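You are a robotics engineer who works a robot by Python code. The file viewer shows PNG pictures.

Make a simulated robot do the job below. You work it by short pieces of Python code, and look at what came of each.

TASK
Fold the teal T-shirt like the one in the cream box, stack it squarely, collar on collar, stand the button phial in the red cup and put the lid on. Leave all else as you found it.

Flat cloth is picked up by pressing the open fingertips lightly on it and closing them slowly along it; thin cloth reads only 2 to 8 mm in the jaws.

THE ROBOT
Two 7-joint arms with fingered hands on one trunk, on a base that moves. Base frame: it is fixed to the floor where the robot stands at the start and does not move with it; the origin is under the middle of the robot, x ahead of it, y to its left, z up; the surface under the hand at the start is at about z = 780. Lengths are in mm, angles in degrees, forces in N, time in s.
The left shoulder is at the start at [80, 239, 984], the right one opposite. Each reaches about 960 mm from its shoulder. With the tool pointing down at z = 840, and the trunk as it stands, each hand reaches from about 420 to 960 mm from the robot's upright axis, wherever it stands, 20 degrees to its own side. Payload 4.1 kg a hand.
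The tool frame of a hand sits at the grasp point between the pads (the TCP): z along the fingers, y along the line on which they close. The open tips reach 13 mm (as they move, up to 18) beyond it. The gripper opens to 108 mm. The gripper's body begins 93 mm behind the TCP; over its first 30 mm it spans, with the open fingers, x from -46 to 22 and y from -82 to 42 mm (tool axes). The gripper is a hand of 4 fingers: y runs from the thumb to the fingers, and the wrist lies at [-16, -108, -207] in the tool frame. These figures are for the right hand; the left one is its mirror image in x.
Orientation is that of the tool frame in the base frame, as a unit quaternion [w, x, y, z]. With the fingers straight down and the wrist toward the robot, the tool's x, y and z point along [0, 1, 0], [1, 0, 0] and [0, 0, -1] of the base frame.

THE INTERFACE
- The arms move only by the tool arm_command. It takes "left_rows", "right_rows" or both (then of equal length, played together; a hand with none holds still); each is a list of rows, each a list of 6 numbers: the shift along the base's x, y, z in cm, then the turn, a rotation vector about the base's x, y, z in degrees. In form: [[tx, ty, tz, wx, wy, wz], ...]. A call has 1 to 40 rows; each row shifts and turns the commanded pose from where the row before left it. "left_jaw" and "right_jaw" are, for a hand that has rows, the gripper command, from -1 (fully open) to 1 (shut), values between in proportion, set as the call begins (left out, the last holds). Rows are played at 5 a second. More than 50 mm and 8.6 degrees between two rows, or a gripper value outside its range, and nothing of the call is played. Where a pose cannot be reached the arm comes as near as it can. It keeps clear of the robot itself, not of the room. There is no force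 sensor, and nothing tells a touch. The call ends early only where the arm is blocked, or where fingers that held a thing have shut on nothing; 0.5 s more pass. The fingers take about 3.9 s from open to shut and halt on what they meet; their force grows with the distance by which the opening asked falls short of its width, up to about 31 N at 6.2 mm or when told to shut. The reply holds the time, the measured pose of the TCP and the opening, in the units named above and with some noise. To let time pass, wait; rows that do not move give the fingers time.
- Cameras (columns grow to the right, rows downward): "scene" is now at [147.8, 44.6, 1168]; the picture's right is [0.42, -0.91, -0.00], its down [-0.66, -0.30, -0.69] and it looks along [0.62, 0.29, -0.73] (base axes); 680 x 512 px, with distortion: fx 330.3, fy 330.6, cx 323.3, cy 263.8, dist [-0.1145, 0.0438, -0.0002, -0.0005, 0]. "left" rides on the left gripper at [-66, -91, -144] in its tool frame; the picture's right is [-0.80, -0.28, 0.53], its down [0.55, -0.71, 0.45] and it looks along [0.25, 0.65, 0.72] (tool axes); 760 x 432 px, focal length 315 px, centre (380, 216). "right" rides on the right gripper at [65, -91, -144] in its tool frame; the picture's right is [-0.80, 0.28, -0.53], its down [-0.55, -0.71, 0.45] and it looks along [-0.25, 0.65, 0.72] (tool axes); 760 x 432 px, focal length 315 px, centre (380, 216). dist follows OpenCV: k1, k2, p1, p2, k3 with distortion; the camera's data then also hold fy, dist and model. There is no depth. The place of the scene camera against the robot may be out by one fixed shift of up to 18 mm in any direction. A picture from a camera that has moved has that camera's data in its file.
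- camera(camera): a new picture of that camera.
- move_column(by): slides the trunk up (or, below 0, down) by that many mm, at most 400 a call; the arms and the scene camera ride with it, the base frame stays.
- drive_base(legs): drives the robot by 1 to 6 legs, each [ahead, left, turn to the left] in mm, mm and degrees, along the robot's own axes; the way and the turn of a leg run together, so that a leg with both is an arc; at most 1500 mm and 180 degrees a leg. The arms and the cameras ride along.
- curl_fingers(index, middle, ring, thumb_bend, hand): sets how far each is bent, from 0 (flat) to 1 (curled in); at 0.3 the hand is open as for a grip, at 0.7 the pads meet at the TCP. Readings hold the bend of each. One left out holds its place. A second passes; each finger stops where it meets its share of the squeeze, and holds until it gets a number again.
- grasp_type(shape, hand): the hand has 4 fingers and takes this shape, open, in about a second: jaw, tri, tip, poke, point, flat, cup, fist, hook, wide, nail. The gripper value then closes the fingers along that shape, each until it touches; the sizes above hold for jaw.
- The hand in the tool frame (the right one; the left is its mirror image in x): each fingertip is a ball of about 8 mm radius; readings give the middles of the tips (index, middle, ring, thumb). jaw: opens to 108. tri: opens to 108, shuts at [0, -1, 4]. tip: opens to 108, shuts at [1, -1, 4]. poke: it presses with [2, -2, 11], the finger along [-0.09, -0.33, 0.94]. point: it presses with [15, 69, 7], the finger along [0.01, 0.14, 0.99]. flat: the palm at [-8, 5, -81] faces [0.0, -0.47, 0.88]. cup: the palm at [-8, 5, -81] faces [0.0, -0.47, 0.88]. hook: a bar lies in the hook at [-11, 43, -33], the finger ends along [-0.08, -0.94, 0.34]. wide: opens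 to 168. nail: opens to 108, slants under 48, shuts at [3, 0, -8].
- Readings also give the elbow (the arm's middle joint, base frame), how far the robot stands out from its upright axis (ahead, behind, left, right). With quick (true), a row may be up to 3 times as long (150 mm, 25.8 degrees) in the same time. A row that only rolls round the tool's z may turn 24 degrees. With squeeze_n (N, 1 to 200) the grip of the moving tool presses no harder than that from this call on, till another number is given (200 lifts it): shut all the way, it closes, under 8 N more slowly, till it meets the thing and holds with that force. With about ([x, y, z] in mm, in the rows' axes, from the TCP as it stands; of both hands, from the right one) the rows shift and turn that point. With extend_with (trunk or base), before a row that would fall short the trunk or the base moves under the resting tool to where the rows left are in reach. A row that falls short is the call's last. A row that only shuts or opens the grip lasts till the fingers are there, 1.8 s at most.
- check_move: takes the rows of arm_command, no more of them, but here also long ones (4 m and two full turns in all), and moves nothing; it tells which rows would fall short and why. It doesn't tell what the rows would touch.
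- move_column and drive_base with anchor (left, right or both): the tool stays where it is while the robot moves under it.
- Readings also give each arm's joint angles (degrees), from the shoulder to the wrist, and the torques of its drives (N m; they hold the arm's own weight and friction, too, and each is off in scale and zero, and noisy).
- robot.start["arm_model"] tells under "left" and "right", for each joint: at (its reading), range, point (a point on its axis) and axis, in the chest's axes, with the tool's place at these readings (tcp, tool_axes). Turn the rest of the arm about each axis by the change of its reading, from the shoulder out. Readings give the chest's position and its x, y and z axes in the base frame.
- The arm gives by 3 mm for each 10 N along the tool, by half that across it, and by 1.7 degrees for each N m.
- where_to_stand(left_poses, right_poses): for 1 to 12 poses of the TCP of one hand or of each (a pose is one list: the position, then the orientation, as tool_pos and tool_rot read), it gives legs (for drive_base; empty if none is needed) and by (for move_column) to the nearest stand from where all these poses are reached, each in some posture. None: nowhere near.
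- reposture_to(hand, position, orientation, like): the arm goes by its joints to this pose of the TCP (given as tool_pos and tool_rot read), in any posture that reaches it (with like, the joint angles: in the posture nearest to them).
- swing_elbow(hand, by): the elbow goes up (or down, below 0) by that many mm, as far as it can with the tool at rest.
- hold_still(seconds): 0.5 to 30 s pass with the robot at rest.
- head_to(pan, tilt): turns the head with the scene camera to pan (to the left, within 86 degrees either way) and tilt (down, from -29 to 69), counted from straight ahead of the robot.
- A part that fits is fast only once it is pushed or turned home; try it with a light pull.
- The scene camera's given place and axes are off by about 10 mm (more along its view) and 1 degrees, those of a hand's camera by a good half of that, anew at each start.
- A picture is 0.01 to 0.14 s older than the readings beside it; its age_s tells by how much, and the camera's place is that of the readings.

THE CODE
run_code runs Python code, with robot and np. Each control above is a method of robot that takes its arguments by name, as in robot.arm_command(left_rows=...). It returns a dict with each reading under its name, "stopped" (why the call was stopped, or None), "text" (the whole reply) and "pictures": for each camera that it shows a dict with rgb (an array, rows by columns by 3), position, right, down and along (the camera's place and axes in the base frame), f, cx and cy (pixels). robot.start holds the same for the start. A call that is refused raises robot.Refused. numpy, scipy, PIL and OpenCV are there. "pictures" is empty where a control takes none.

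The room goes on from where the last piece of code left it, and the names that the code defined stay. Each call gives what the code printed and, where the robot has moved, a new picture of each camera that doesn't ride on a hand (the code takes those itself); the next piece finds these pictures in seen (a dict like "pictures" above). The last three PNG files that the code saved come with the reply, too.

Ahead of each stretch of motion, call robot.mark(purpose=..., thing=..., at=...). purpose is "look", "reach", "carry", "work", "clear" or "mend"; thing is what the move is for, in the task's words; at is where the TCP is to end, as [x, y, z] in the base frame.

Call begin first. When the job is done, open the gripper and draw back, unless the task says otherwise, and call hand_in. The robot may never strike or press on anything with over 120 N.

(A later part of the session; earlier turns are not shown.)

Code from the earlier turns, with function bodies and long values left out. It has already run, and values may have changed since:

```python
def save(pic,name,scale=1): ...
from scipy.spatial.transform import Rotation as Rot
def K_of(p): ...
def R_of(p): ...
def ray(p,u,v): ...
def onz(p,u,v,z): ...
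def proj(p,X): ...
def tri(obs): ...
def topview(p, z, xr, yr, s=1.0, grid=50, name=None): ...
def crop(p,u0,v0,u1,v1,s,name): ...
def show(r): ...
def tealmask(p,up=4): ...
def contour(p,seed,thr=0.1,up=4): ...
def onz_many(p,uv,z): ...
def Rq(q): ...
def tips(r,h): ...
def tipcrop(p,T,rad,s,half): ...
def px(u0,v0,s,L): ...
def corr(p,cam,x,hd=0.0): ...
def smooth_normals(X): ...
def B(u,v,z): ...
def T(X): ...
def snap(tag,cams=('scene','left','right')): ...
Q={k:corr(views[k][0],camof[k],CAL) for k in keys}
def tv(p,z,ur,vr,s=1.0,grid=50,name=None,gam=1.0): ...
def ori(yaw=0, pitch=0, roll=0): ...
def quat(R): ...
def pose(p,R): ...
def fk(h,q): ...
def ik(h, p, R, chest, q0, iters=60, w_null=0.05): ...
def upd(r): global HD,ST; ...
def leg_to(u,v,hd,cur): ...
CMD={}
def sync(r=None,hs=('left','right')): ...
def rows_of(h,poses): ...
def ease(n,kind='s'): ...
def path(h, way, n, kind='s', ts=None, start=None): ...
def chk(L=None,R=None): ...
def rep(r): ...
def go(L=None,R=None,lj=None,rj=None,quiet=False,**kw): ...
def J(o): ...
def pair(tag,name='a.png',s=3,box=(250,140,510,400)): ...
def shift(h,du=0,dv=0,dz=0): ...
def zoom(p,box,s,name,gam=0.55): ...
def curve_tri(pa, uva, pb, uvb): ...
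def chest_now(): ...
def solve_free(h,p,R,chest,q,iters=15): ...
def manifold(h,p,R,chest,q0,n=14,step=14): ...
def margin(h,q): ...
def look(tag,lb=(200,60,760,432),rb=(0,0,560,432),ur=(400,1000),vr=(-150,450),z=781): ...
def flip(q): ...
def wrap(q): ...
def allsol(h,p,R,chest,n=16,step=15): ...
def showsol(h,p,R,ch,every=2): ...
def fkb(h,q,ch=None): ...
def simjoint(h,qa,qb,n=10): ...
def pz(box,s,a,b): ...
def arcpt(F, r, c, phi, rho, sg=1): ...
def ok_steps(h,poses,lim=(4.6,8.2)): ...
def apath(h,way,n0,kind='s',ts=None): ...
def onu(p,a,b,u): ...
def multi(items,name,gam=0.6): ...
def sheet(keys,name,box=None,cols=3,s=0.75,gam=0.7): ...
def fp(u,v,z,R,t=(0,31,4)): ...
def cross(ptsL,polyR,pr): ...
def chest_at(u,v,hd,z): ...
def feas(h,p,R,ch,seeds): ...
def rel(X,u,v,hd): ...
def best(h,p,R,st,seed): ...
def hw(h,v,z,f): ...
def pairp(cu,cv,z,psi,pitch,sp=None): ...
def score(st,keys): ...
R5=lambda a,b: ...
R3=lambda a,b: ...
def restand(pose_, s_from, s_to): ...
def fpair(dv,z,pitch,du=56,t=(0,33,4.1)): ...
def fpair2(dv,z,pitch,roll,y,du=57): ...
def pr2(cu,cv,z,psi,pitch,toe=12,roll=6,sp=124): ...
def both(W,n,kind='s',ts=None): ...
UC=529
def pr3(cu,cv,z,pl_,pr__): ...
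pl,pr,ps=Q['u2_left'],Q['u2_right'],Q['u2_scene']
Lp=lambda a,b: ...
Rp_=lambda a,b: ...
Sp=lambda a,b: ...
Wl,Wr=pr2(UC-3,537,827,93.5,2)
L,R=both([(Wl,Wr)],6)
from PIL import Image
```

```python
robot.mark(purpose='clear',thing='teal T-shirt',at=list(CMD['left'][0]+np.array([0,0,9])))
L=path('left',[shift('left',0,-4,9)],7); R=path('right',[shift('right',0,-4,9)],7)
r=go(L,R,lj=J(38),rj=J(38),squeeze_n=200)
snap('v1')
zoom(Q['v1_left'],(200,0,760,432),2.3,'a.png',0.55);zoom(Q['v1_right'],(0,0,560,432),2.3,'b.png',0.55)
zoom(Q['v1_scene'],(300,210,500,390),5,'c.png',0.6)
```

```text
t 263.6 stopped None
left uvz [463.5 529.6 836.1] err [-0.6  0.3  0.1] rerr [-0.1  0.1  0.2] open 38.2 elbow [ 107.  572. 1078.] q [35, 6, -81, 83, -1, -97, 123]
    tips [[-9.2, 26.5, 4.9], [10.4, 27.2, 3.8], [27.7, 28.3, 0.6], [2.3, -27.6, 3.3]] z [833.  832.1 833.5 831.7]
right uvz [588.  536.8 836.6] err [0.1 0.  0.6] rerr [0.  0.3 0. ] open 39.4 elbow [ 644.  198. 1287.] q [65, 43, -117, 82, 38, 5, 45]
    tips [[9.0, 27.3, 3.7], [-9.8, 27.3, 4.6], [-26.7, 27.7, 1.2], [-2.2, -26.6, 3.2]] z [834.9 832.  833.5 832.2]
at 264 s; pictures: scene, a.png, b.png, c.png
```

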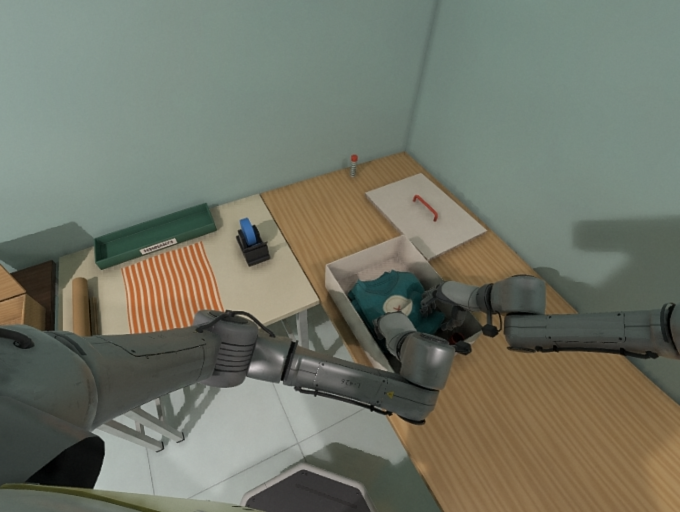

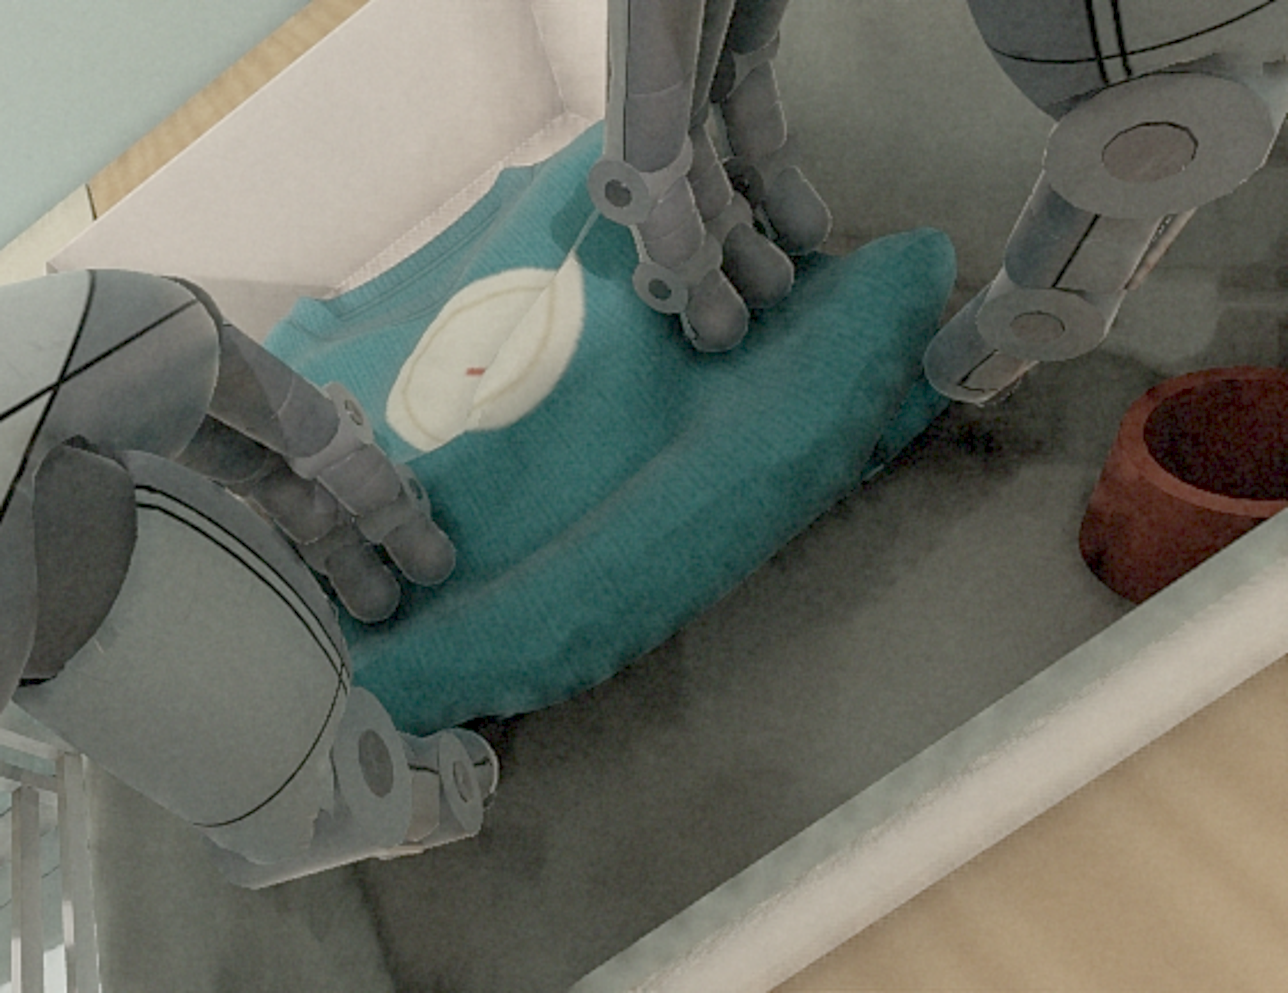

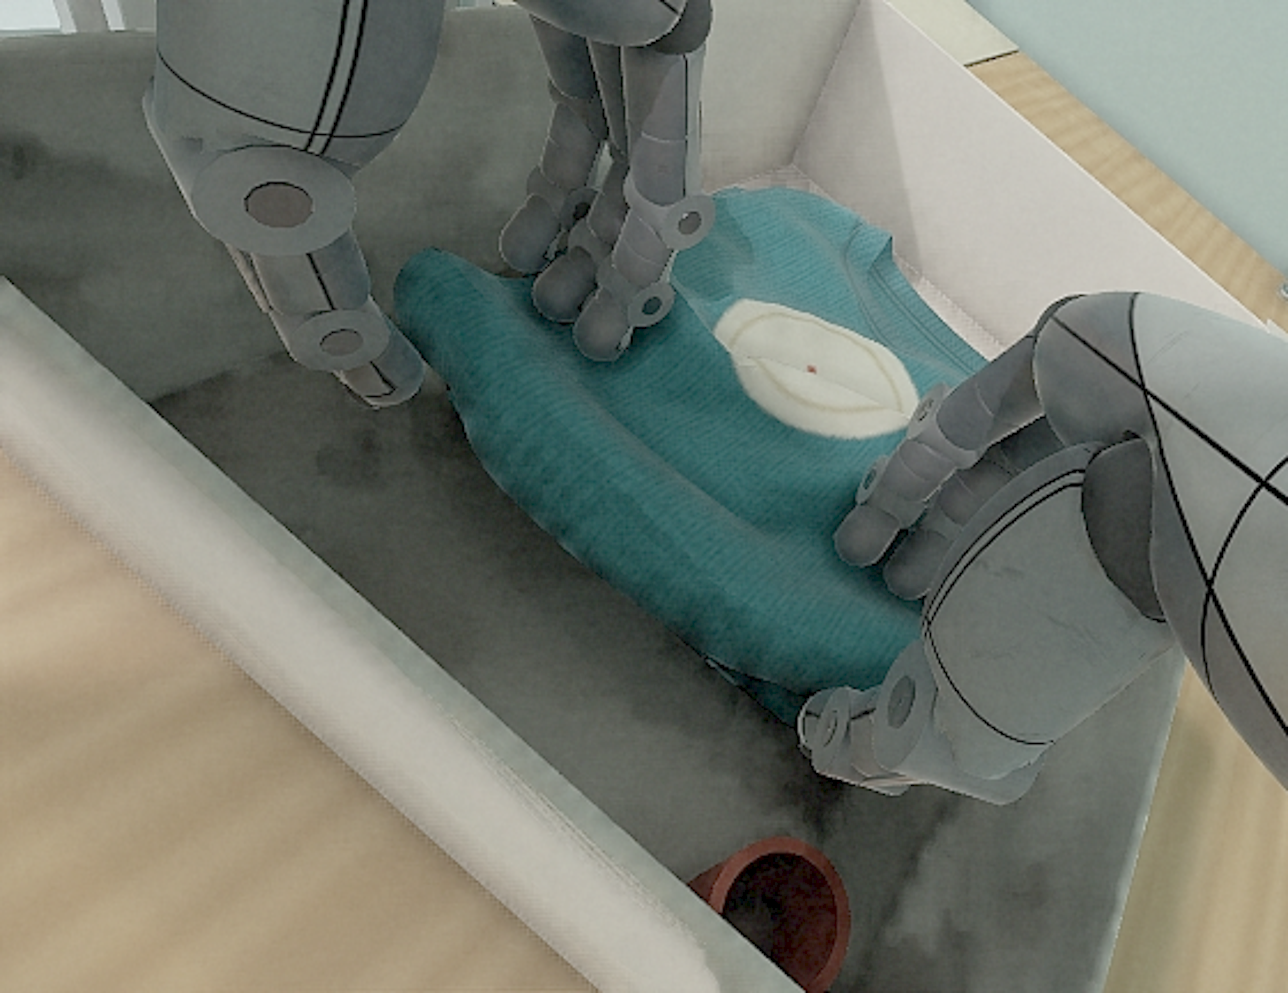

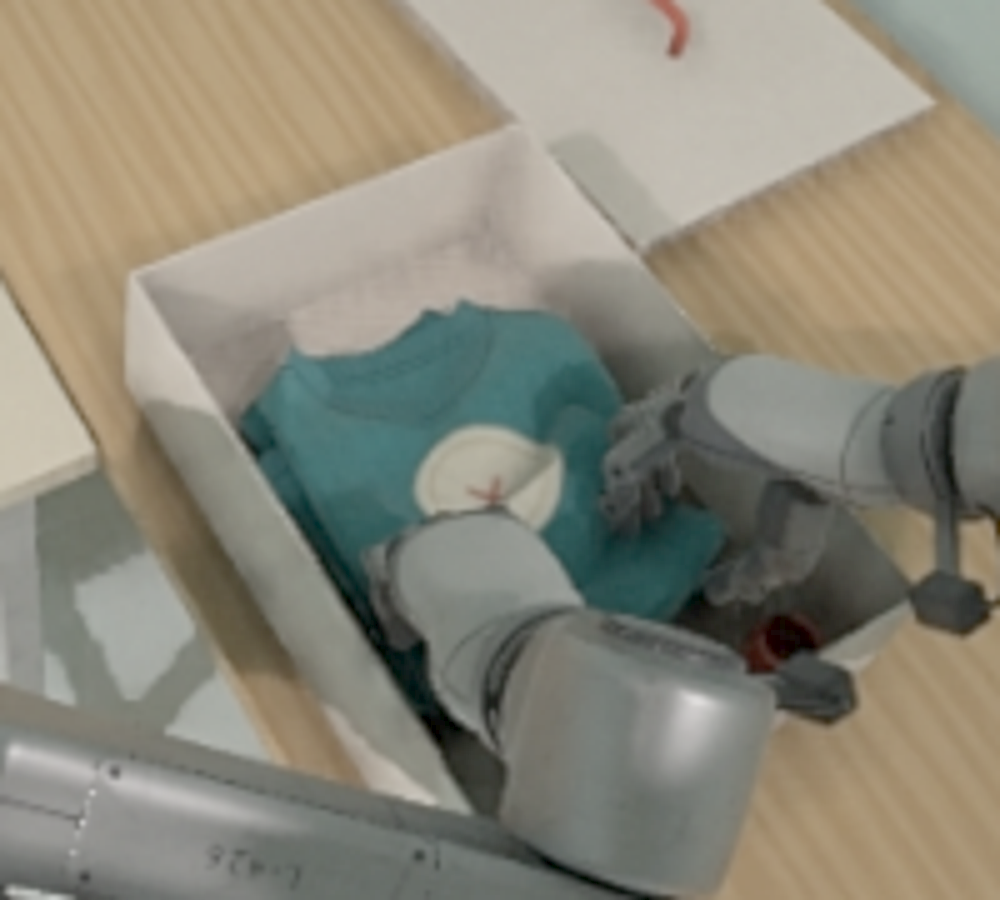

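```python
t=np.array([0,27,4.])
F={h:T(CMD[h][0]+CMD[h][1]@t) for h in ('left','right')}; print(F)
def pp(h,du,dv,dz,pitch):
    yaw,roll=(81.5,-6) if h=='left' else (105.5,6)
    return fp(F[h][0]+du,F[h][1]+dv,F[h][2]+dz,ori(yaw,pitch,roll),t)
print([np.degrees(Rot.from_matrix(pp(h,0,0,0,2)[1]@CMD[h][1].T).magnitude()) for h in F])
W=[(pp('left',0,-5,-3.5,-3),pp('right',0,-5,-3.5,-3)),(pp('left',0,-20,-4,-10),pp('right',0,-20,-4,-10)),(pp('left',0,-25,6,-10),pp('right',0,-25,6,-10)),(pp('left',-4,-22,70,-8),pp('right',4,-22,70,-8))]
L,R=both(W,16,'s',ts=[1.2,3.4,4.6,8])
c=chk(L,R)
for i in range(0,16,1):
    print(i,[T(p[0]+p[1]@np.array(x)).round(0).tolist() for p in (L[i],R[i]) for x in ([0,27,4],[0,-27,3])])
p=Q['v1_left'];print([T(onz(p,940/2.3+200,232/2.3,z)).round() for z in (820,830,840)])
p=Q['v1_right'];print([T(onz(p,435/2.3,250/2.3,z)).round() for z in (820,830,840)])
print(T(tri([(Q['v1_left'],476/2.3+200,371/2.3),(Q['v1_right'],811/2.3,369/2.3)])[0]) if isinstance(tri([(Q['v1_left'],476/2.3+200,371/2.3),(Q['v1_right'],811/2.3,369/2.3)]),tuple) else T(tri([(Q['v1_left'],476/2.3+200,371/2.3),(Q['v1_right'],811/2.3,369/2.3)])))
```

```text
{'left': array([468.5, 556. , 833. ]), 'right': array([580.2, 562.8, 833. ])}
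[np.float64(5.232950259184917e-16), np.float64(6.591772923681766e-15)]
left_rows 16 max step 1.07 2.15
right_rows 16 max step 1.07 2.15
every row is in reach
left fingertips at the last pose, as now bent (base frame): [[396.0, 593.0, 903.0], [377.0, 593.0, 902.0], [360.0, 594.0, 904.0], [384.0, 539.0, 911.0]]
right fingertips at the last pose, as now bent (base frame): [[496.0, 612.0, 904.0], [514.0, 620.0, 902.0], [529.0, 627.0, 903.0], [528.0, 568.0, 911.0]]
0 [[469.0, 555.0, 832.0], [460.0, 502.0, 832.0], [580.0, 562.0, 832.0], [595.0, 510.0, 832.0]]
1 [[469.0, 554.0, 831.0], [460.0, 501.0, 832.0], [580.0, 561.0, 831.0], [595.0, 509.0, 832.0]]
2 [[469.0, 552.0, 830.0], [460.0, 499.0, 833.0], [580.0, 559.0, 830.0], [595.0, 507.0, 833.0]]
3 [[469.0, 550.0, 829.0], [460.0, 497.0, 834.0], [580.0, 557.0, 829.0], [595.0, 505.0, 834.0]]
4 [[469.0, 546.0, 829.0], [461.0, 493.0, 835.0], [580.0, 553.0, 829.0], [595.0, 501.0, 835.0]]
5 [[469.0, 541.0, 829.0], [461.0, 488.0, 837.0], [580.0, 548.0, 829.0], [595.0, 496.0, 837.0]]
6 [[469.0, 537.0, 829.0], [461.0, 484.0, 839.0], [580.0, 543.0, 829.0], [595.0, 492.0, 839.0]]
7 [[469.0, 533.0, 833.0], [461.0, 480.0, 843.0], [580.0, 540.0, 833.0], [594.0, 489.0, 843.0]]
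8 [[469.0, 531.0, 840.0], [461.0, 479.0, 850.0], [580.0, 538.0, 840.0], [595.0, 487.0, 850.0]]
9 [[468.0, 531.0, 849.0], [460.0, 479.0, 859.0], [581.0, 538.0, 849.0], [595.0, 487.0, 859.0]]
10 [[468.0, 531.0, 859.0], [460.0, 479.0, 869.0], [581.0, 538.0, 859.0], [596.0, 487.0, 869.0]]
11 [[467.0, 532.0, 870.0], [459.0, 479.0, 879.0], [582.0, 538.0, 870.0], [596.0, 487.0, 879.0]]
12 [[466.0, 532.0, 881.0], [458.0, 480.0, 890.0], [583.0, 539.0, 881.0], [597.0, 488.0, 890.0]]
13 [[466.0, 533.0, 890.0], [458.0, 480.0, 899.0], [583.0, 540.0, 890.0], [598.0, 488.0, 899.0]]
14 [[465.0, 534.0, 898.0], [457.0, 481.0, 906.0], [584.0, 540.0, 898.0], [598.0, 489.0, 906.0]]
15 [[465.0, 534.0, 903.0], [457.0, 481.0, 911.0], [584.0, 541.0, 903.0], [599.0, 489.0, 911.0]]
[array([632., 553., 820.]), array([623., 546., 830.]), array([615., 538., 840.])]
[array([422., 549., 820.]), array([431., 541., 830.]), array([439., 534., 840.])]
[520.6 613.9 823.8]
at 264 s; pictures: scene
```

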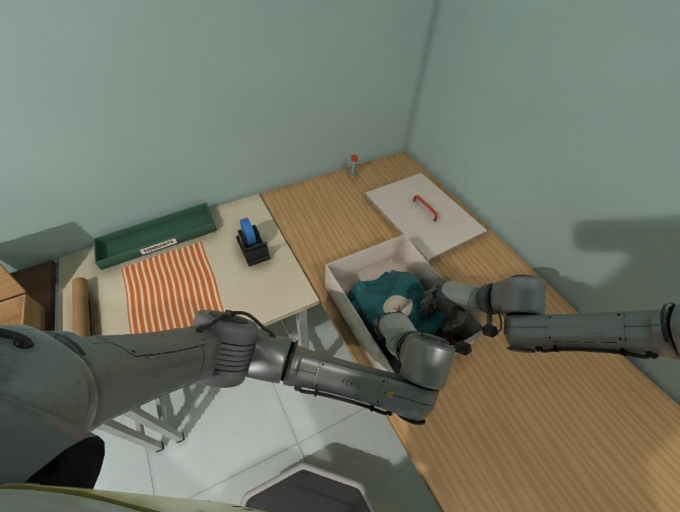

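```python
W=[(pp('left',0,-5,-3.5,-3),pp('right',0,-5,-3.5,-3)),(pp('left',0,-20,-4,-10),pp('right',0,-20,-4,-10))]
L,R=both(W,7,'s',ts=[1.2,3.4])
robot.mark(purpose='work',thing='teal T-shirt',at=list(L[-1][0]))
r=go(L,R)
snap('v2')
zoom(Q['v2_left'],(200,0,760,432),2.3,'a.png',0.55);zoom(Q['v2_right'],(0,0,560,432),2.3,'b.png',0.55)
zoom(Q['v2_scene'],(300,210,500,390),5,'c.png',0.6)
```

```text
t 265.5 stopped None
left uvz [463.5 510.4 837.9] err [-0.8 -0.   0.3] rerr [0.1 0.3 0.2] open 38.2 elbow [ 102.  577. 1078.] q [34, 7, -76, 86, 8, -95, 120]
    tips [[-9.2, 26.5, 4.9], [10.4, 27.2, 3.8], [27.7, 28.3, 0.6], [2.3, -27.6, 3.3]] z [829.4 828.5 829.7 839.2]
right uvz [587.9 517.7 838. ] err [ 0.4 -0.3  0.4] rerr [ 0.3  0.2 -0. ] open 39.4 elbow [ 637.  255. 1338.] q [76, 38, -133, 84, 43, 2, 53]
    tips [[9.0, 27.3, 3.7], [-9.8, 27.3, 4.6], [-26.7, 27.7, 1.2], [-2.2, -26.6, 3.2]] z [830.7 827.9 829.4 839.1]
at 266 s; pictures: scene, a.png, b.png, c.png
```

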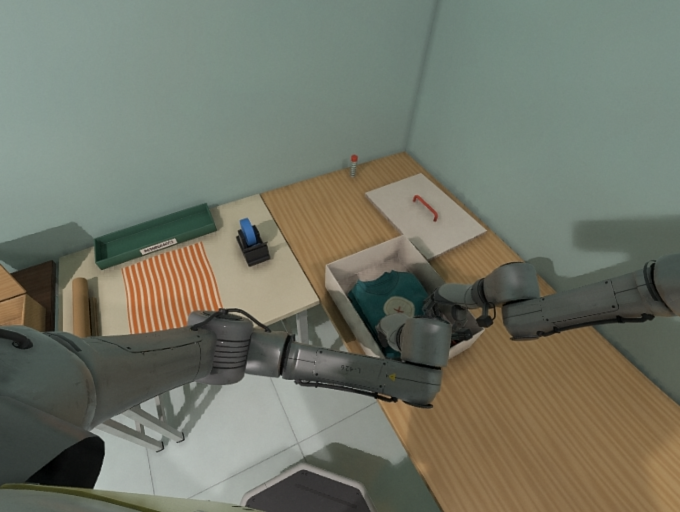

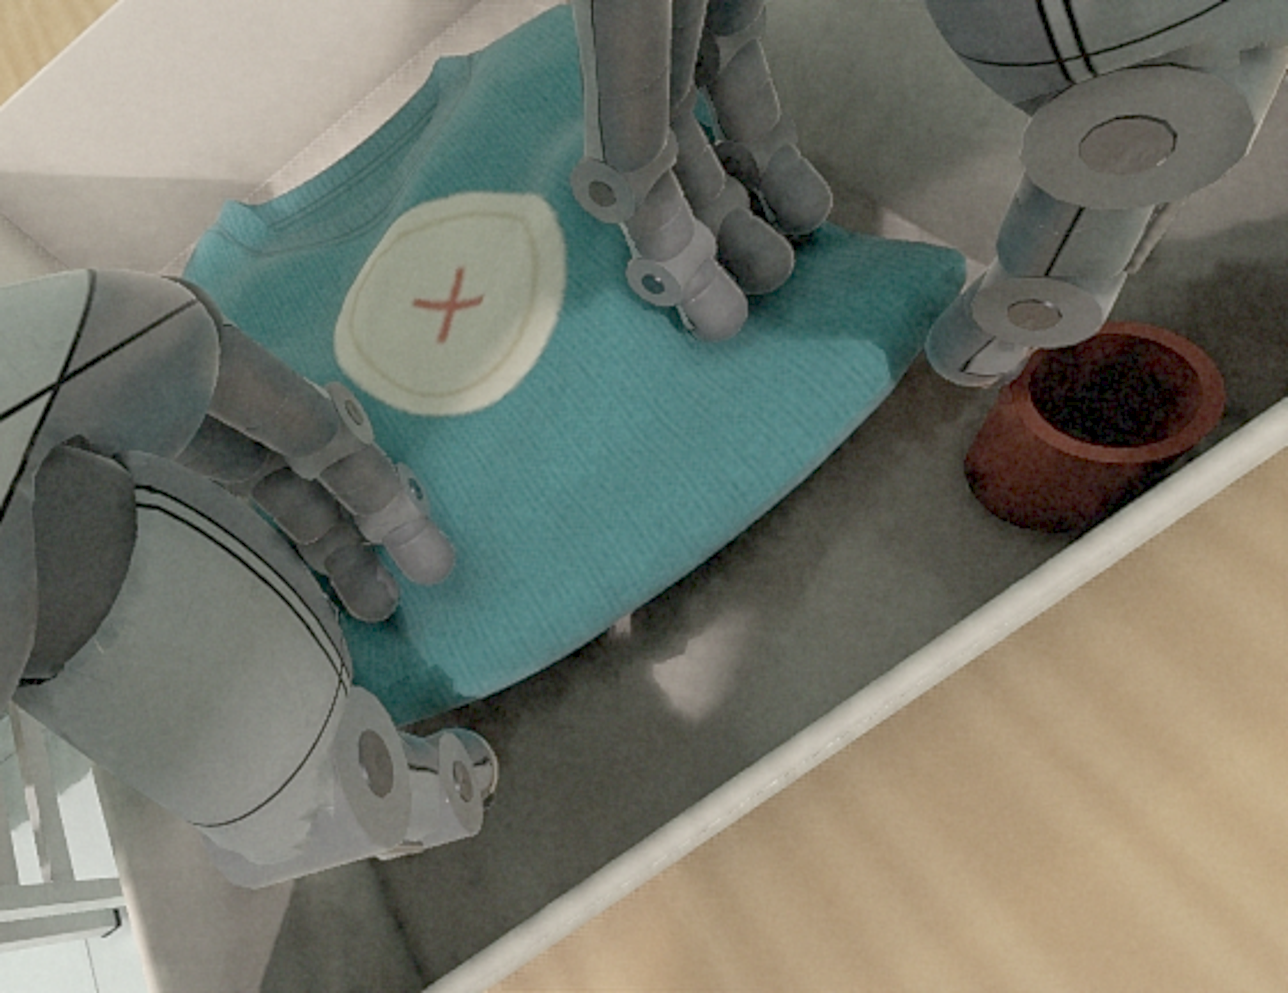

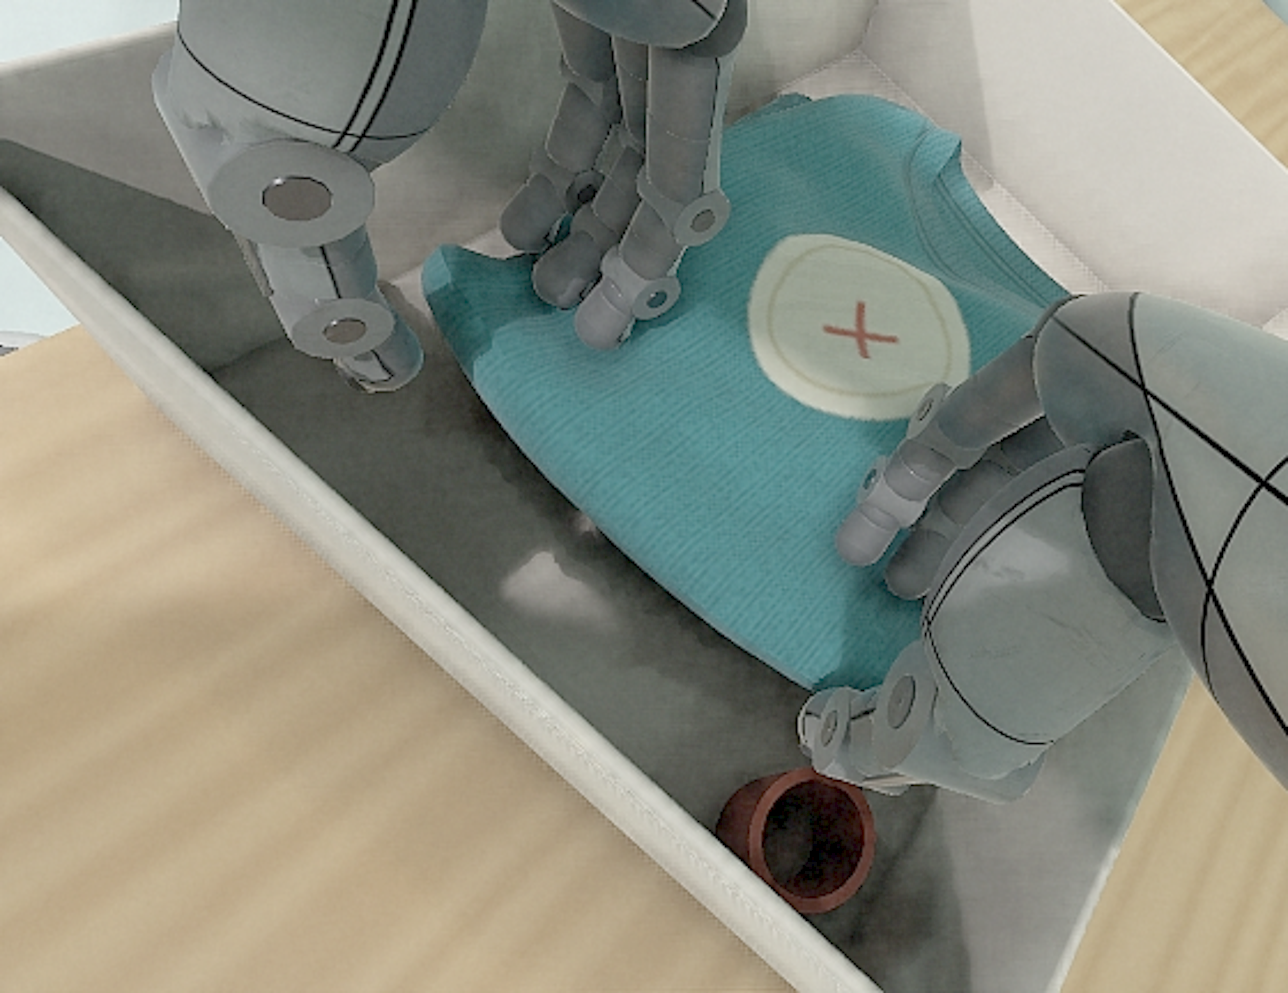

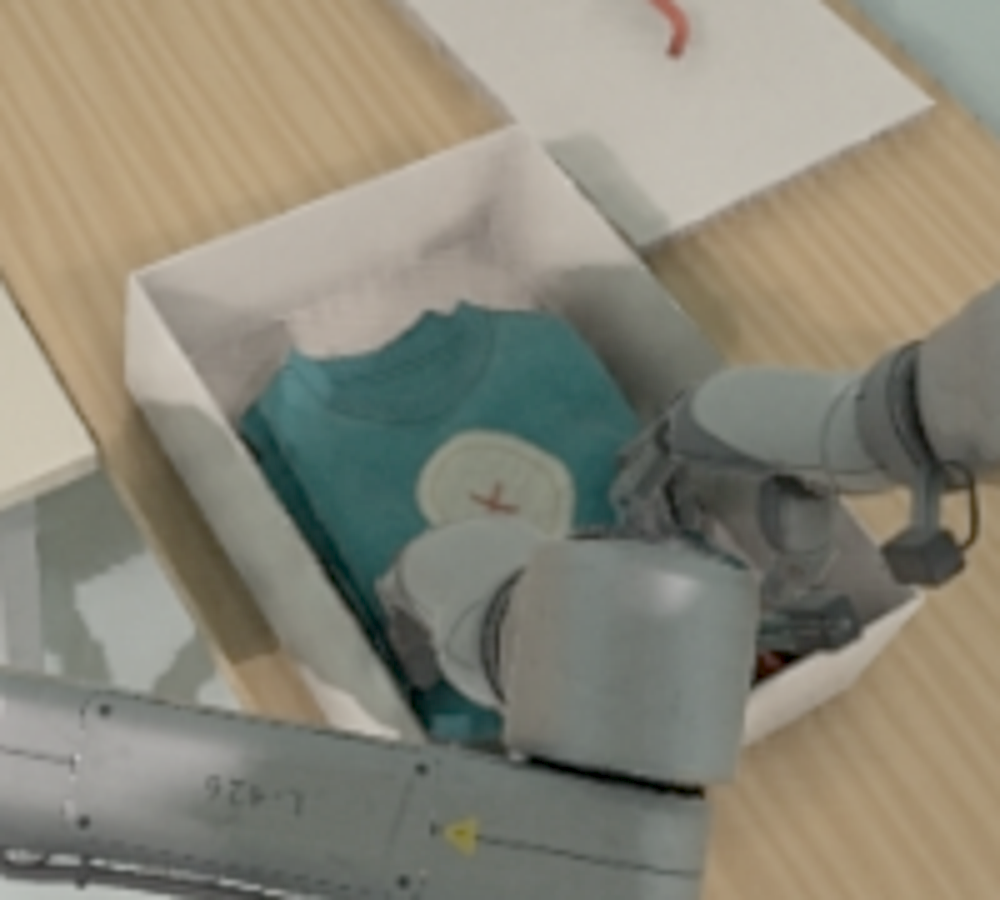

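```python
pl,pr_=Q['v2_left'],Q['v2_right']
def lc(x,y): return (pl,x/2.3+200,y/2.3)
def rc(x,y): return (pr_,x/2.3,y/2.3)
X,res=tri([lc(452,304),rc(861,337)]); print('print',T(X),res)
X,res=tri([lc(230,203),rc(960,141)]); print('collar near',T(X),res)
print('collar far',[T(onz(*lc(440,58),z)).round() for z in (810,820)])
for z in (815,825):
    print('edge L',z,[T(onz(*lc(x,y),z)).round()[:2].tolist() for x,y in [(400,725),(480,698),(620,620),(760,515),(890,390),(965,270)]])
    print('edge R',z,[T(onz(*rc(x,y),z)).round()[:2].tolist() for x,y in [(424,275),(475,385),(590,520),(700,615),(810,688)]])
tv(pl,820,(390,680),(440,800),3,name='a.png',gam=0.6);tv(pr_,820,(390,680),(440,800),3,name='b.png',gam=0.6);tv(Q['v2_scene'],818,(390,680),(440,800),3,name='c.png',gam=0.6)
```

```text
print [527.  606.8 819.7] [0.6 0.6]
collar near [486.7 747.1 806.9] [0.3 0.3]
collar far [array([591., 725., 810.]), array([586., 710., 820.])]
edge L 815 [[445.0, 508.0], [467.0, 502.0], [507.0, 497.0], [548.0, 498.0], [590.0, 503.0], [624.0, 516.0]]
edge R 815 [[431.0, 515.0], [466.0, 502.0], [515.0, 496.0], [554.0, 497.0], [590.0, 503.0]]
edge L 825 [[448.0, 505.0], [469.0, 499.0], [506.0, 494.0], [546.0, 495.0], [585.0, 500.0], [618.0, 512.0]]
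edge R 825 [[438.0, 511.0], [471.0, 499.0], [517.0, 493.0], [555.0, 494.0], [589.0, 500.0]]
at 266 s; pictures: a.png, b.png, c.png
```

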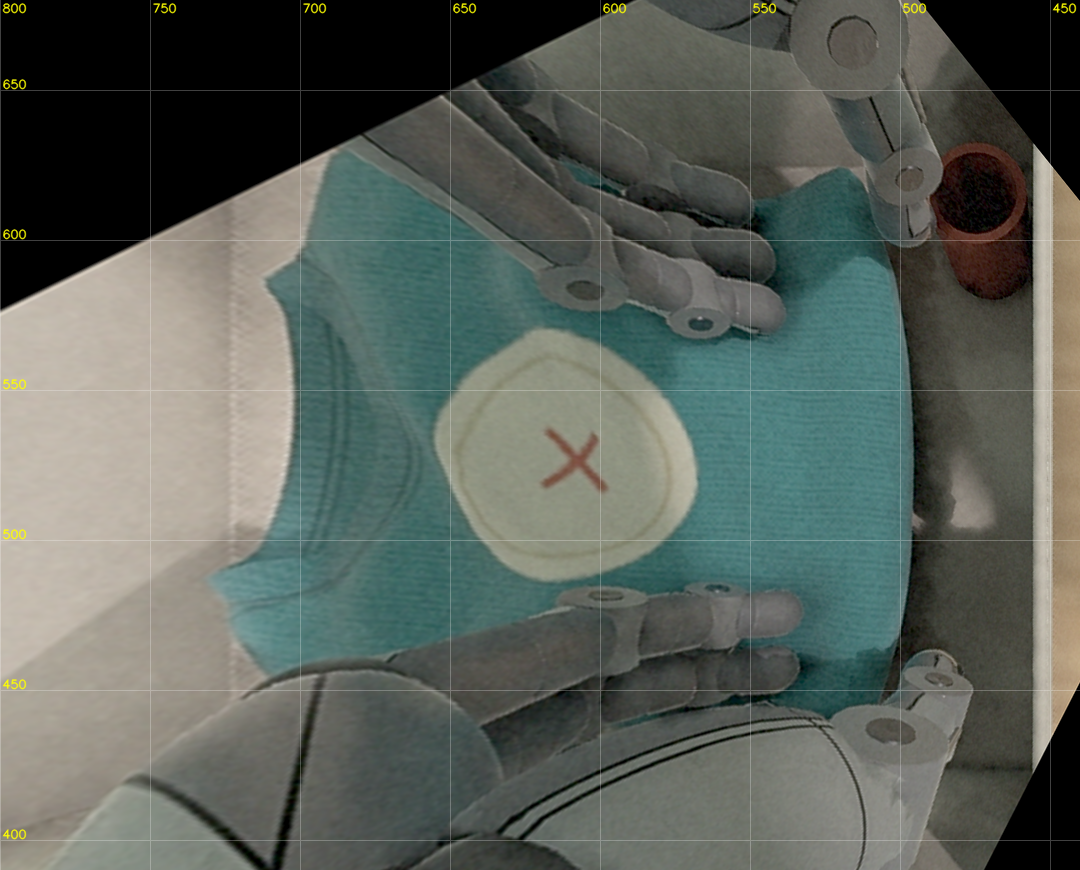

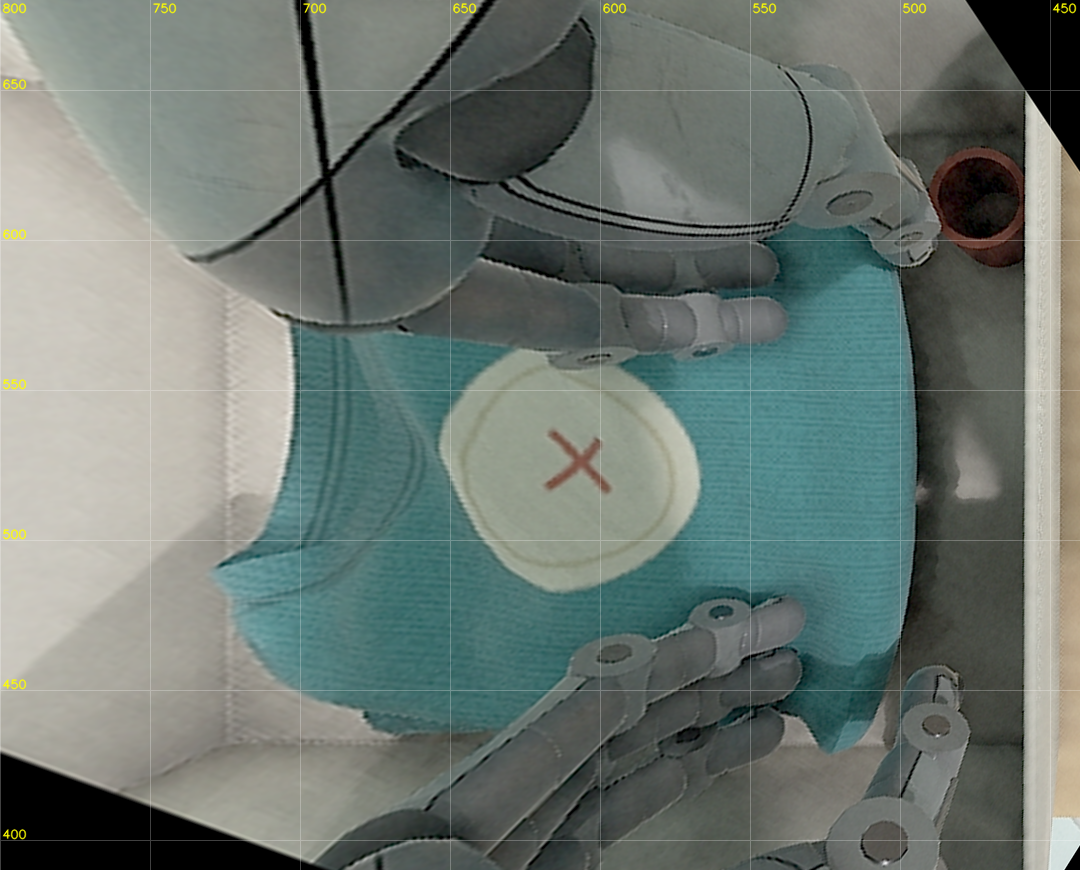

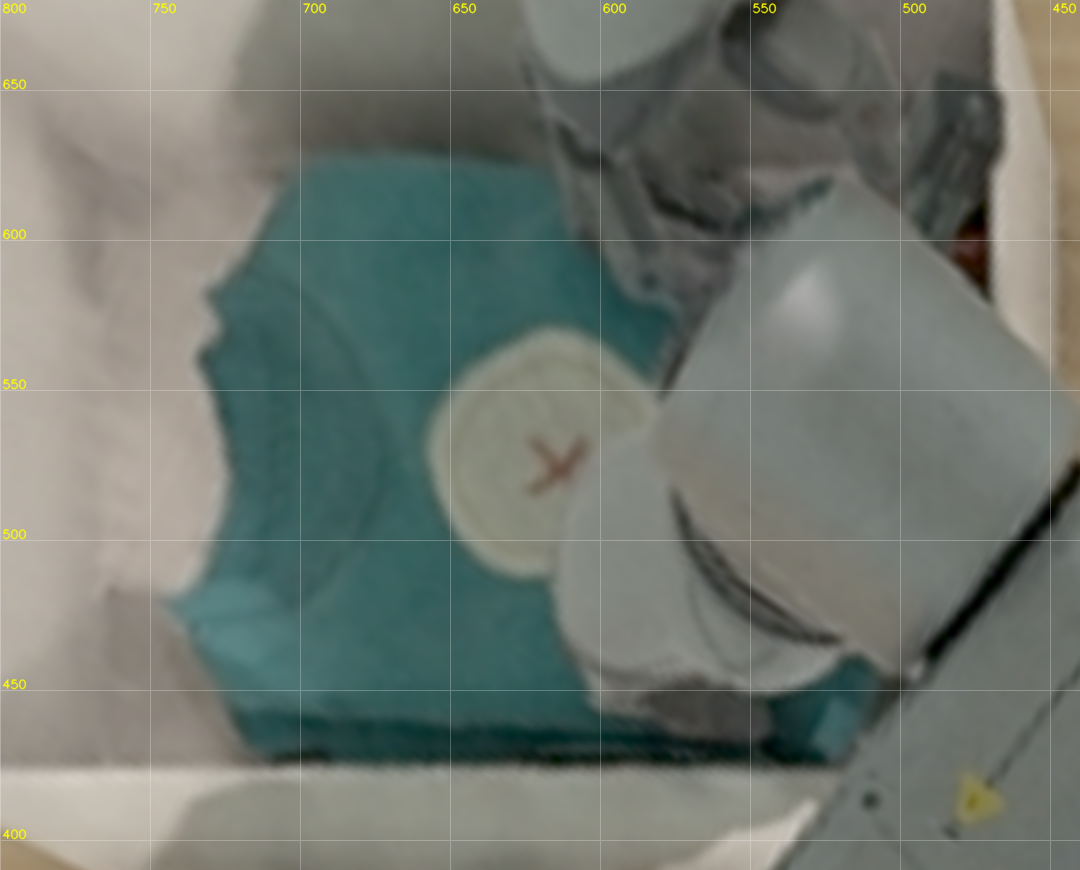

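```python
print([k for k in Q if k[0] in 'tu'])
tv(Q['t2_left'],797,(390,680),(440,800),3,name='a.png',gam=0.6);tv(Q['t7_right'],797,(390,680),(440,800),3,name='b.png',gam=0.6);tv(Q['u3_left'],797,(390,680),(440,800),3,name='c.png',gam=0.5)
```

```text
['t_scene', 't_left', 't_right', 'u_scene', 'u_left', 'u_right', 't1_scene', 't1_left', 't1_right', 't2_scene', 't2_left', 't2_right', 't3_scene', 't3_left', 't3_right', 't4_scene', 't4_left', 't4_right', 't5_scene', 't5_left', 't5_right', 't6_scene', 't6_left', 't6_right', 't7_scene', 't7_left', 't7_right', 't8_scene', 't8_left', 't8_right', 't9_scene', 't9_left', 't9_right', 'u1_scene', 'u1_left', 'u1_right', 'u2_scene', 'u2_left', 'u2_right', 'u3_scene', 'u3_left', 'u3_right']
at 266 s; pictures: a.png, b.png, c.png
```

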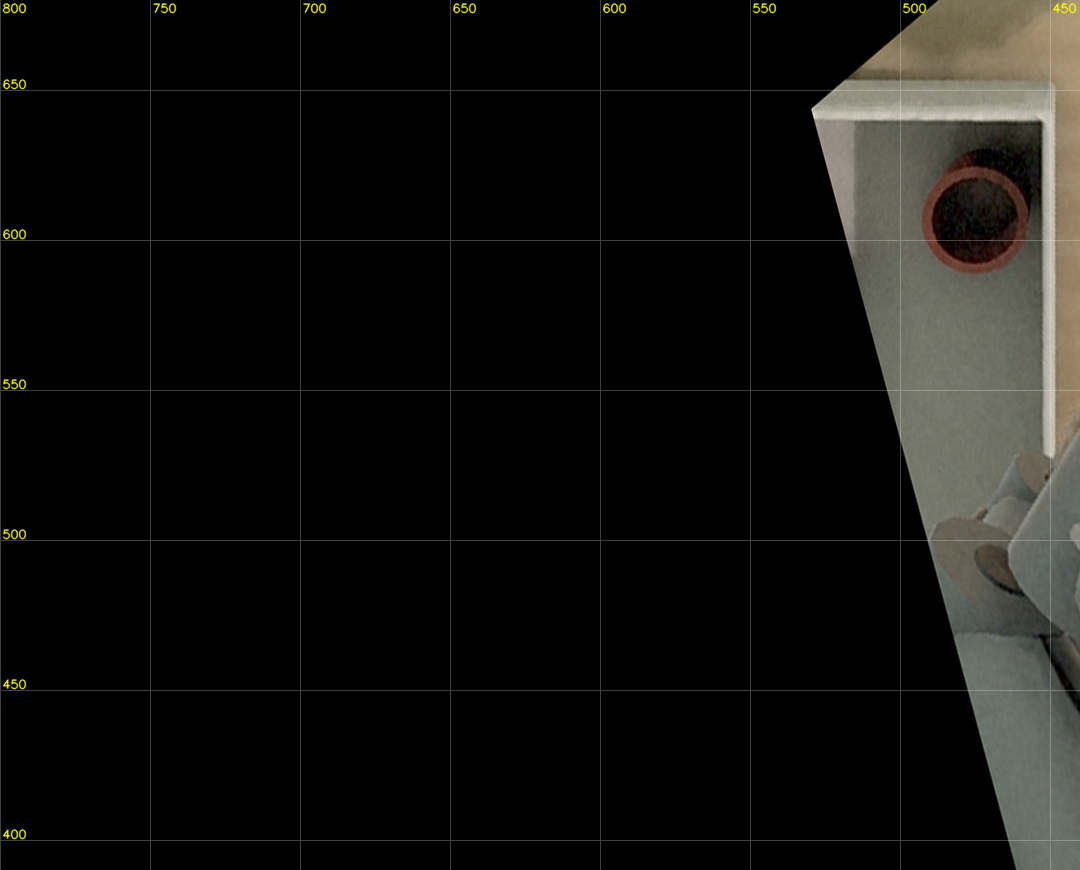

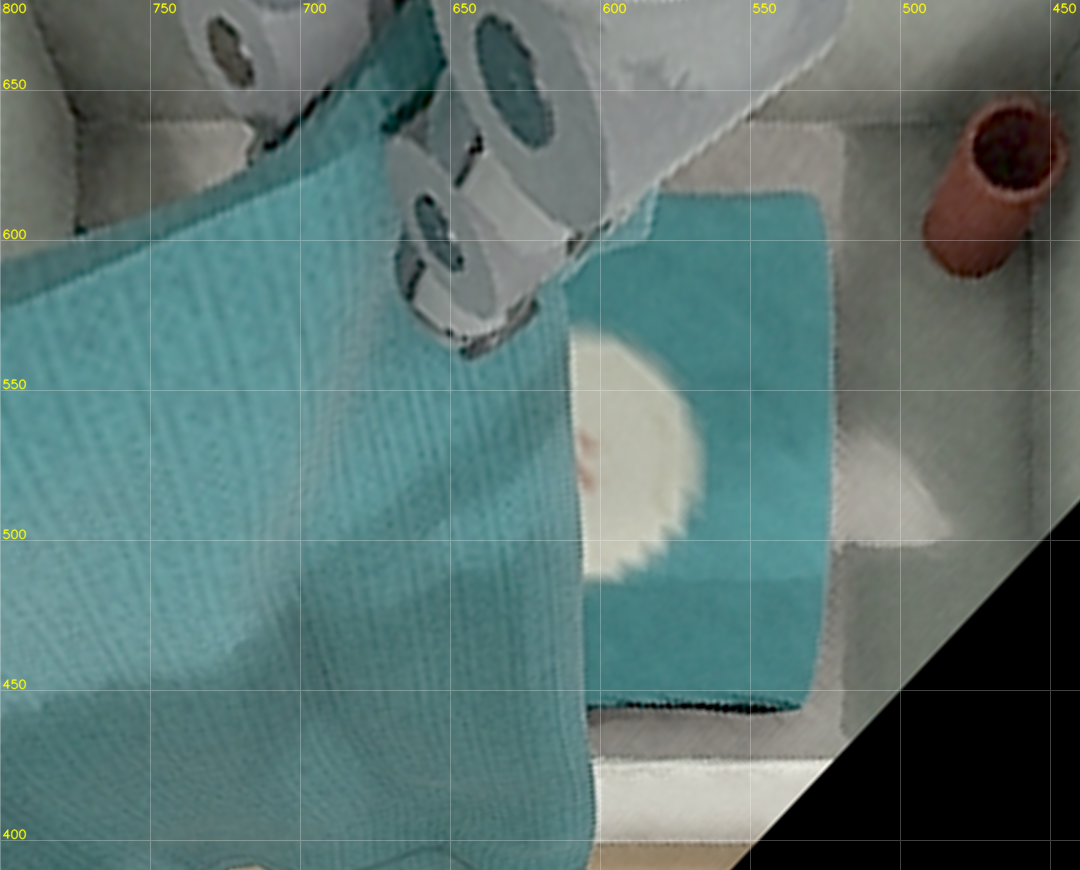

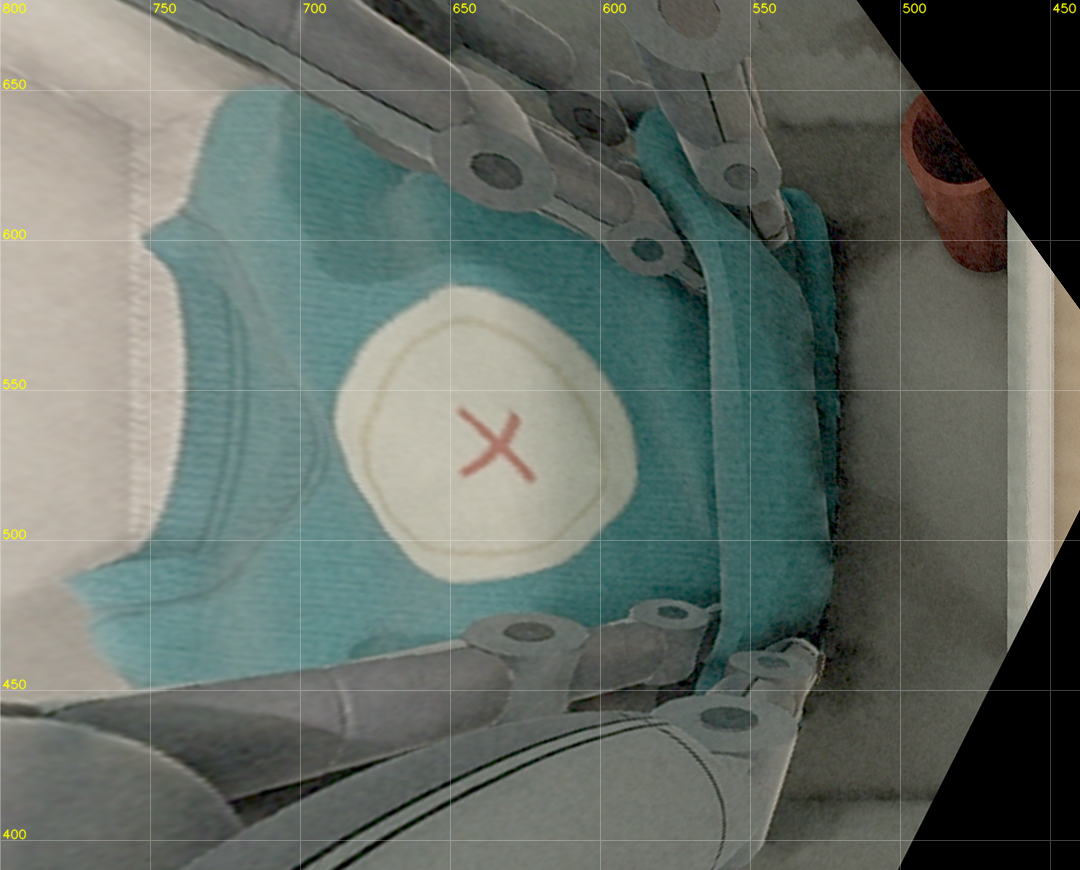

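```python
def pj(p,u,v,z):
    return np.array(proj(p,B(u,v,z))).ravel()[:2]
cands=[]
for k,p in Q.items():
    X=B(710,1185,830); d=X-np.array(p['position'])
    if d@np.array(p['along'])<=0: continue
    x,y=pj(p,710,1185,830); H,Wd=np.asarray(p['rgb']).shape[:2]
    ang=np.degrees(np.arccos(d@np.array(p['along'])/np.linalg.norm(d)))
    if 15<x<Wd-15 and 15<y<H-15 and ang<58: cands.append((k,int(x),int(y),int(np.linalg.norm(d)),T(p['position']).round().tolist()))
print(len(cands))
for c in cands: print(c)
```

```text
65
('sceneL', 270, 149, 1293, [134.0, 80.0, 1177.0])
('a_scene', 274, 210, 1381, [135.0, 80.0, 1427.0])
('b_scene', 311, 221, 1287, [200.0, 166.0, 1428.0])
('b2_scene', 22, 169, 1322, [228.0, 92.0, 1398.0])
('c_scene', 22, 170, 1324, [230.0, 90.0, 1398.0])
('d_scene', 22, 170, 1324, [229.0, 90.0, 1398.0])
('f_scene', 22, 169, 1323, [228.0, 90.0, 1397.0])
('g_scene', 22, 170, 1324, [228.0, 90.0, 1399.0])
('h_scene', 22, 170, 1323, [230.0, 90.0, 1398.0])
('i_scene', 23, 170, 1324, [227.0, 90.0, 1398.0])
('k_scene', 22, 169, 1324, [227.0, 90.0, 1397.0])
('l_scene', 23, 170, 1325, [226.0, 90.0, 1398.0])
('n_scene', 22, 169, 1324, [226.0, 90.0, 1397.0])
('o_scene', 22, 169, 1323, [229.0, 90.0, 1397.0])
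('p_scene', 22, 169, 1323, [229.0, 90.0, 1397.0])
('q_scene', 22, 169, 1323, [229.0, 90.0, 1397.0])
('r_scene', 23, 169, 1323, [226.0, 91.0, 1397.0])
('t_scene', 22, 169, 1323, [227.0, 91.0, 1398.0])
('u_scene', 23, 169, 1323, [227.0, 91.0, 1398.0])
('v_scene', 22, 169, 1324, [227.0, 90.0, 1397.0])
('w_scene', 22, 169, 1324, [227.0, 90.0, 1398.0])
('x_scene', 22, 170, 1325, [227.0, 89.0, 1397.0])
('y_scene', 22, 169, 1323, [228.0, 91.0, 1398.0])
('z_scene', 22, 170, 1324, [229.0, 90.0, 1398.0])
('r0_scene', 22, 170, 1324, [229.0, 90.0, 1398.0])
('r2_scene', 22, 170, 1324, [228.0, 89.0, 1397.0])
('r3_scene', 22, 169, 1323, [228.0, 91.0, 1397.0])
('r4_scene', 22, 169, 1323, [228.0, 91.0, 1397.0])
('r5_scene', 22, 169, 1323, [228.0, 91.0, 1397.0])
('r6_scene', 22, 169, 1323, [228.0, 90.0, 1397.0])
('r7_scene', 22, 169, 1323, [228.0, 90.0, 1397.0])
('r8_scene', 23, 169, 1325, [226.0, 90.0, 1398.0])
('r9_scene', 23, 169, 1324, [226.0, 90.0, 1398.0])
('s1_scene', 22, 169, 1323, [227.0, 91.0, 1398.0])
('s2_scene', 23, 169, 1324, [226.0, 91.0, 1398.0])
('s3_scene', 23, 169, 1323, [226.0, 92.0, 1397.0])
('s4_scene', 22, 170, 1325, [228.0, 88.0, 1398.0])
('s6_scene', 23, 170, 1325, [226.0, 89.0, 1398.0])
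('s7_scene', 22, 169, 1323, [229.0, 91.0, 1397.0])
('s8_scene', 22, 169, 1322, [228.0, 93.0, 1398.0])
('s9_scene', 22, 169, 1322, [228.0, 92.0, 1397.0])
('t1_scene', 22, 169, 1321, [228.0, 93.0, 1398.0])
('t1_right', 515, 47, 980, [465.0, 248.0, 981.0])
('t7_scene', 352, 166, 1257, [149.0, 326.0, 1557.0])
('t7_left', 246, 271, 769, [287.0, 714.0, 1268.0])
('t7_right', 258, 56, 817, [299.0, 644.0, 1284.0])
('t8_scene', 352, 167, 1258, [152.0, 324.0, 1559.0])
('t8_left', 473, 183, 743, [485.0, 578.0, 1197.0])
('t8_right', 415, 272, 743, [575.0, 557.0, 1206.0])
('t9_scene', 352, 166, 1256, [151.0, 325.0, 1557.0])
('t9_left', 478, 158, 631, [486.0, 664.0, 1109.0])
('t9_right', 434, 265, 627, [576.0, 644.0, 1117.0])
('u1_scene', 352, 166, 1258, [151.0, 323.0, 1558.0])
('u1_left', 425, 113, 736, [485.0, 510.0, 1022.0])
('u1_right', 464, 206, 736, [575.0, 489.0, 1031.0])
('u2_scene', 352, 166, 1258, [151.0, 323.0, 1557.0])
('u2_right', 530, 120, 780, [570.0, 434.0, 989.0])
('u3_scene', 352, 166, 1259, [150.0, 322.0, 1557.0])
('u3_right', 575, 103, 785, [570.0, 427.0, 985.0])
('v0_scene', 352, 166, 1259, [150.0, 322.0, 1557.0])
('v0_right', 575, 103, 785, [570.0, 427.0, 985.0])
('v1_scene', 351, 166, 1258, [152.0, 322.0, 1557.0])
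('v1_right', 573, 104, 792, [571.0, 422.0, 993.0])
('v2_scene', 351, 166, 1258, [152.0, 323.0, 1557.0])
('v2_right', 636, 50, 784, [561.0, 437.0, 1013.0])
at 266 s; pictures: none, as the robot has not moved
```

```python
from PIL import ImageDraw
def crops(keys,uvz,half,s,name,gam=0.75,cols=4,marks=None):
    ims=[];org={}
    for k in keys:
        x,y=pj(Q[k],*uvz); x0,y0=int(x)-half,int(y)-half; org[k]=(x0,y0)
        im=Image.fromarray(np.asarray(Q[k]['rgb']).astype(np.uint8)).crop((x0,y0,x0+2*half,y0+2*half)).resize((2*half*s,2*half*s),Image.BICUBIC)
        im=Image.fromarray((255*(np.array(im)/255.)**gam).astype(np.uint8)); d=ImageDraw.Draw(im); d.text((4,4),f'{k} {x0},{y0}',fill=(255,255,0))
        for m in (marks or []):
            m=np.atleast_2d(m); pts=[tuple((pj(Q[k],*a)-[x0,y0]+0.5)*s) for a in m]
            if len(pts)==1: a,b=pts[0]; d.ellipse((a-2,b-2,a+2,b+2),fill=(0,0,255))
            else: d.line(pts,fill=(0,0,255))
        ims.append(np.array(im))
    while len(ims)%cols: ims.append(np.zeros_like(ims[0]))
    Image.fromarray(np.vstack([np.hstack(ims[i:i+cols]) for i in range(0,len(ims),cols)])).save(name); return org
PK=['t1_right','t7_left','t7_right','t8_left','t8_right','t9_left','t9_right','u1_left','u1_right','u3_right','v2_right','v2_scene']
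org=crops(PK,(710,1185,830),40,5,'a.png')
```

```text
at 266 s; pictures: a.png
```

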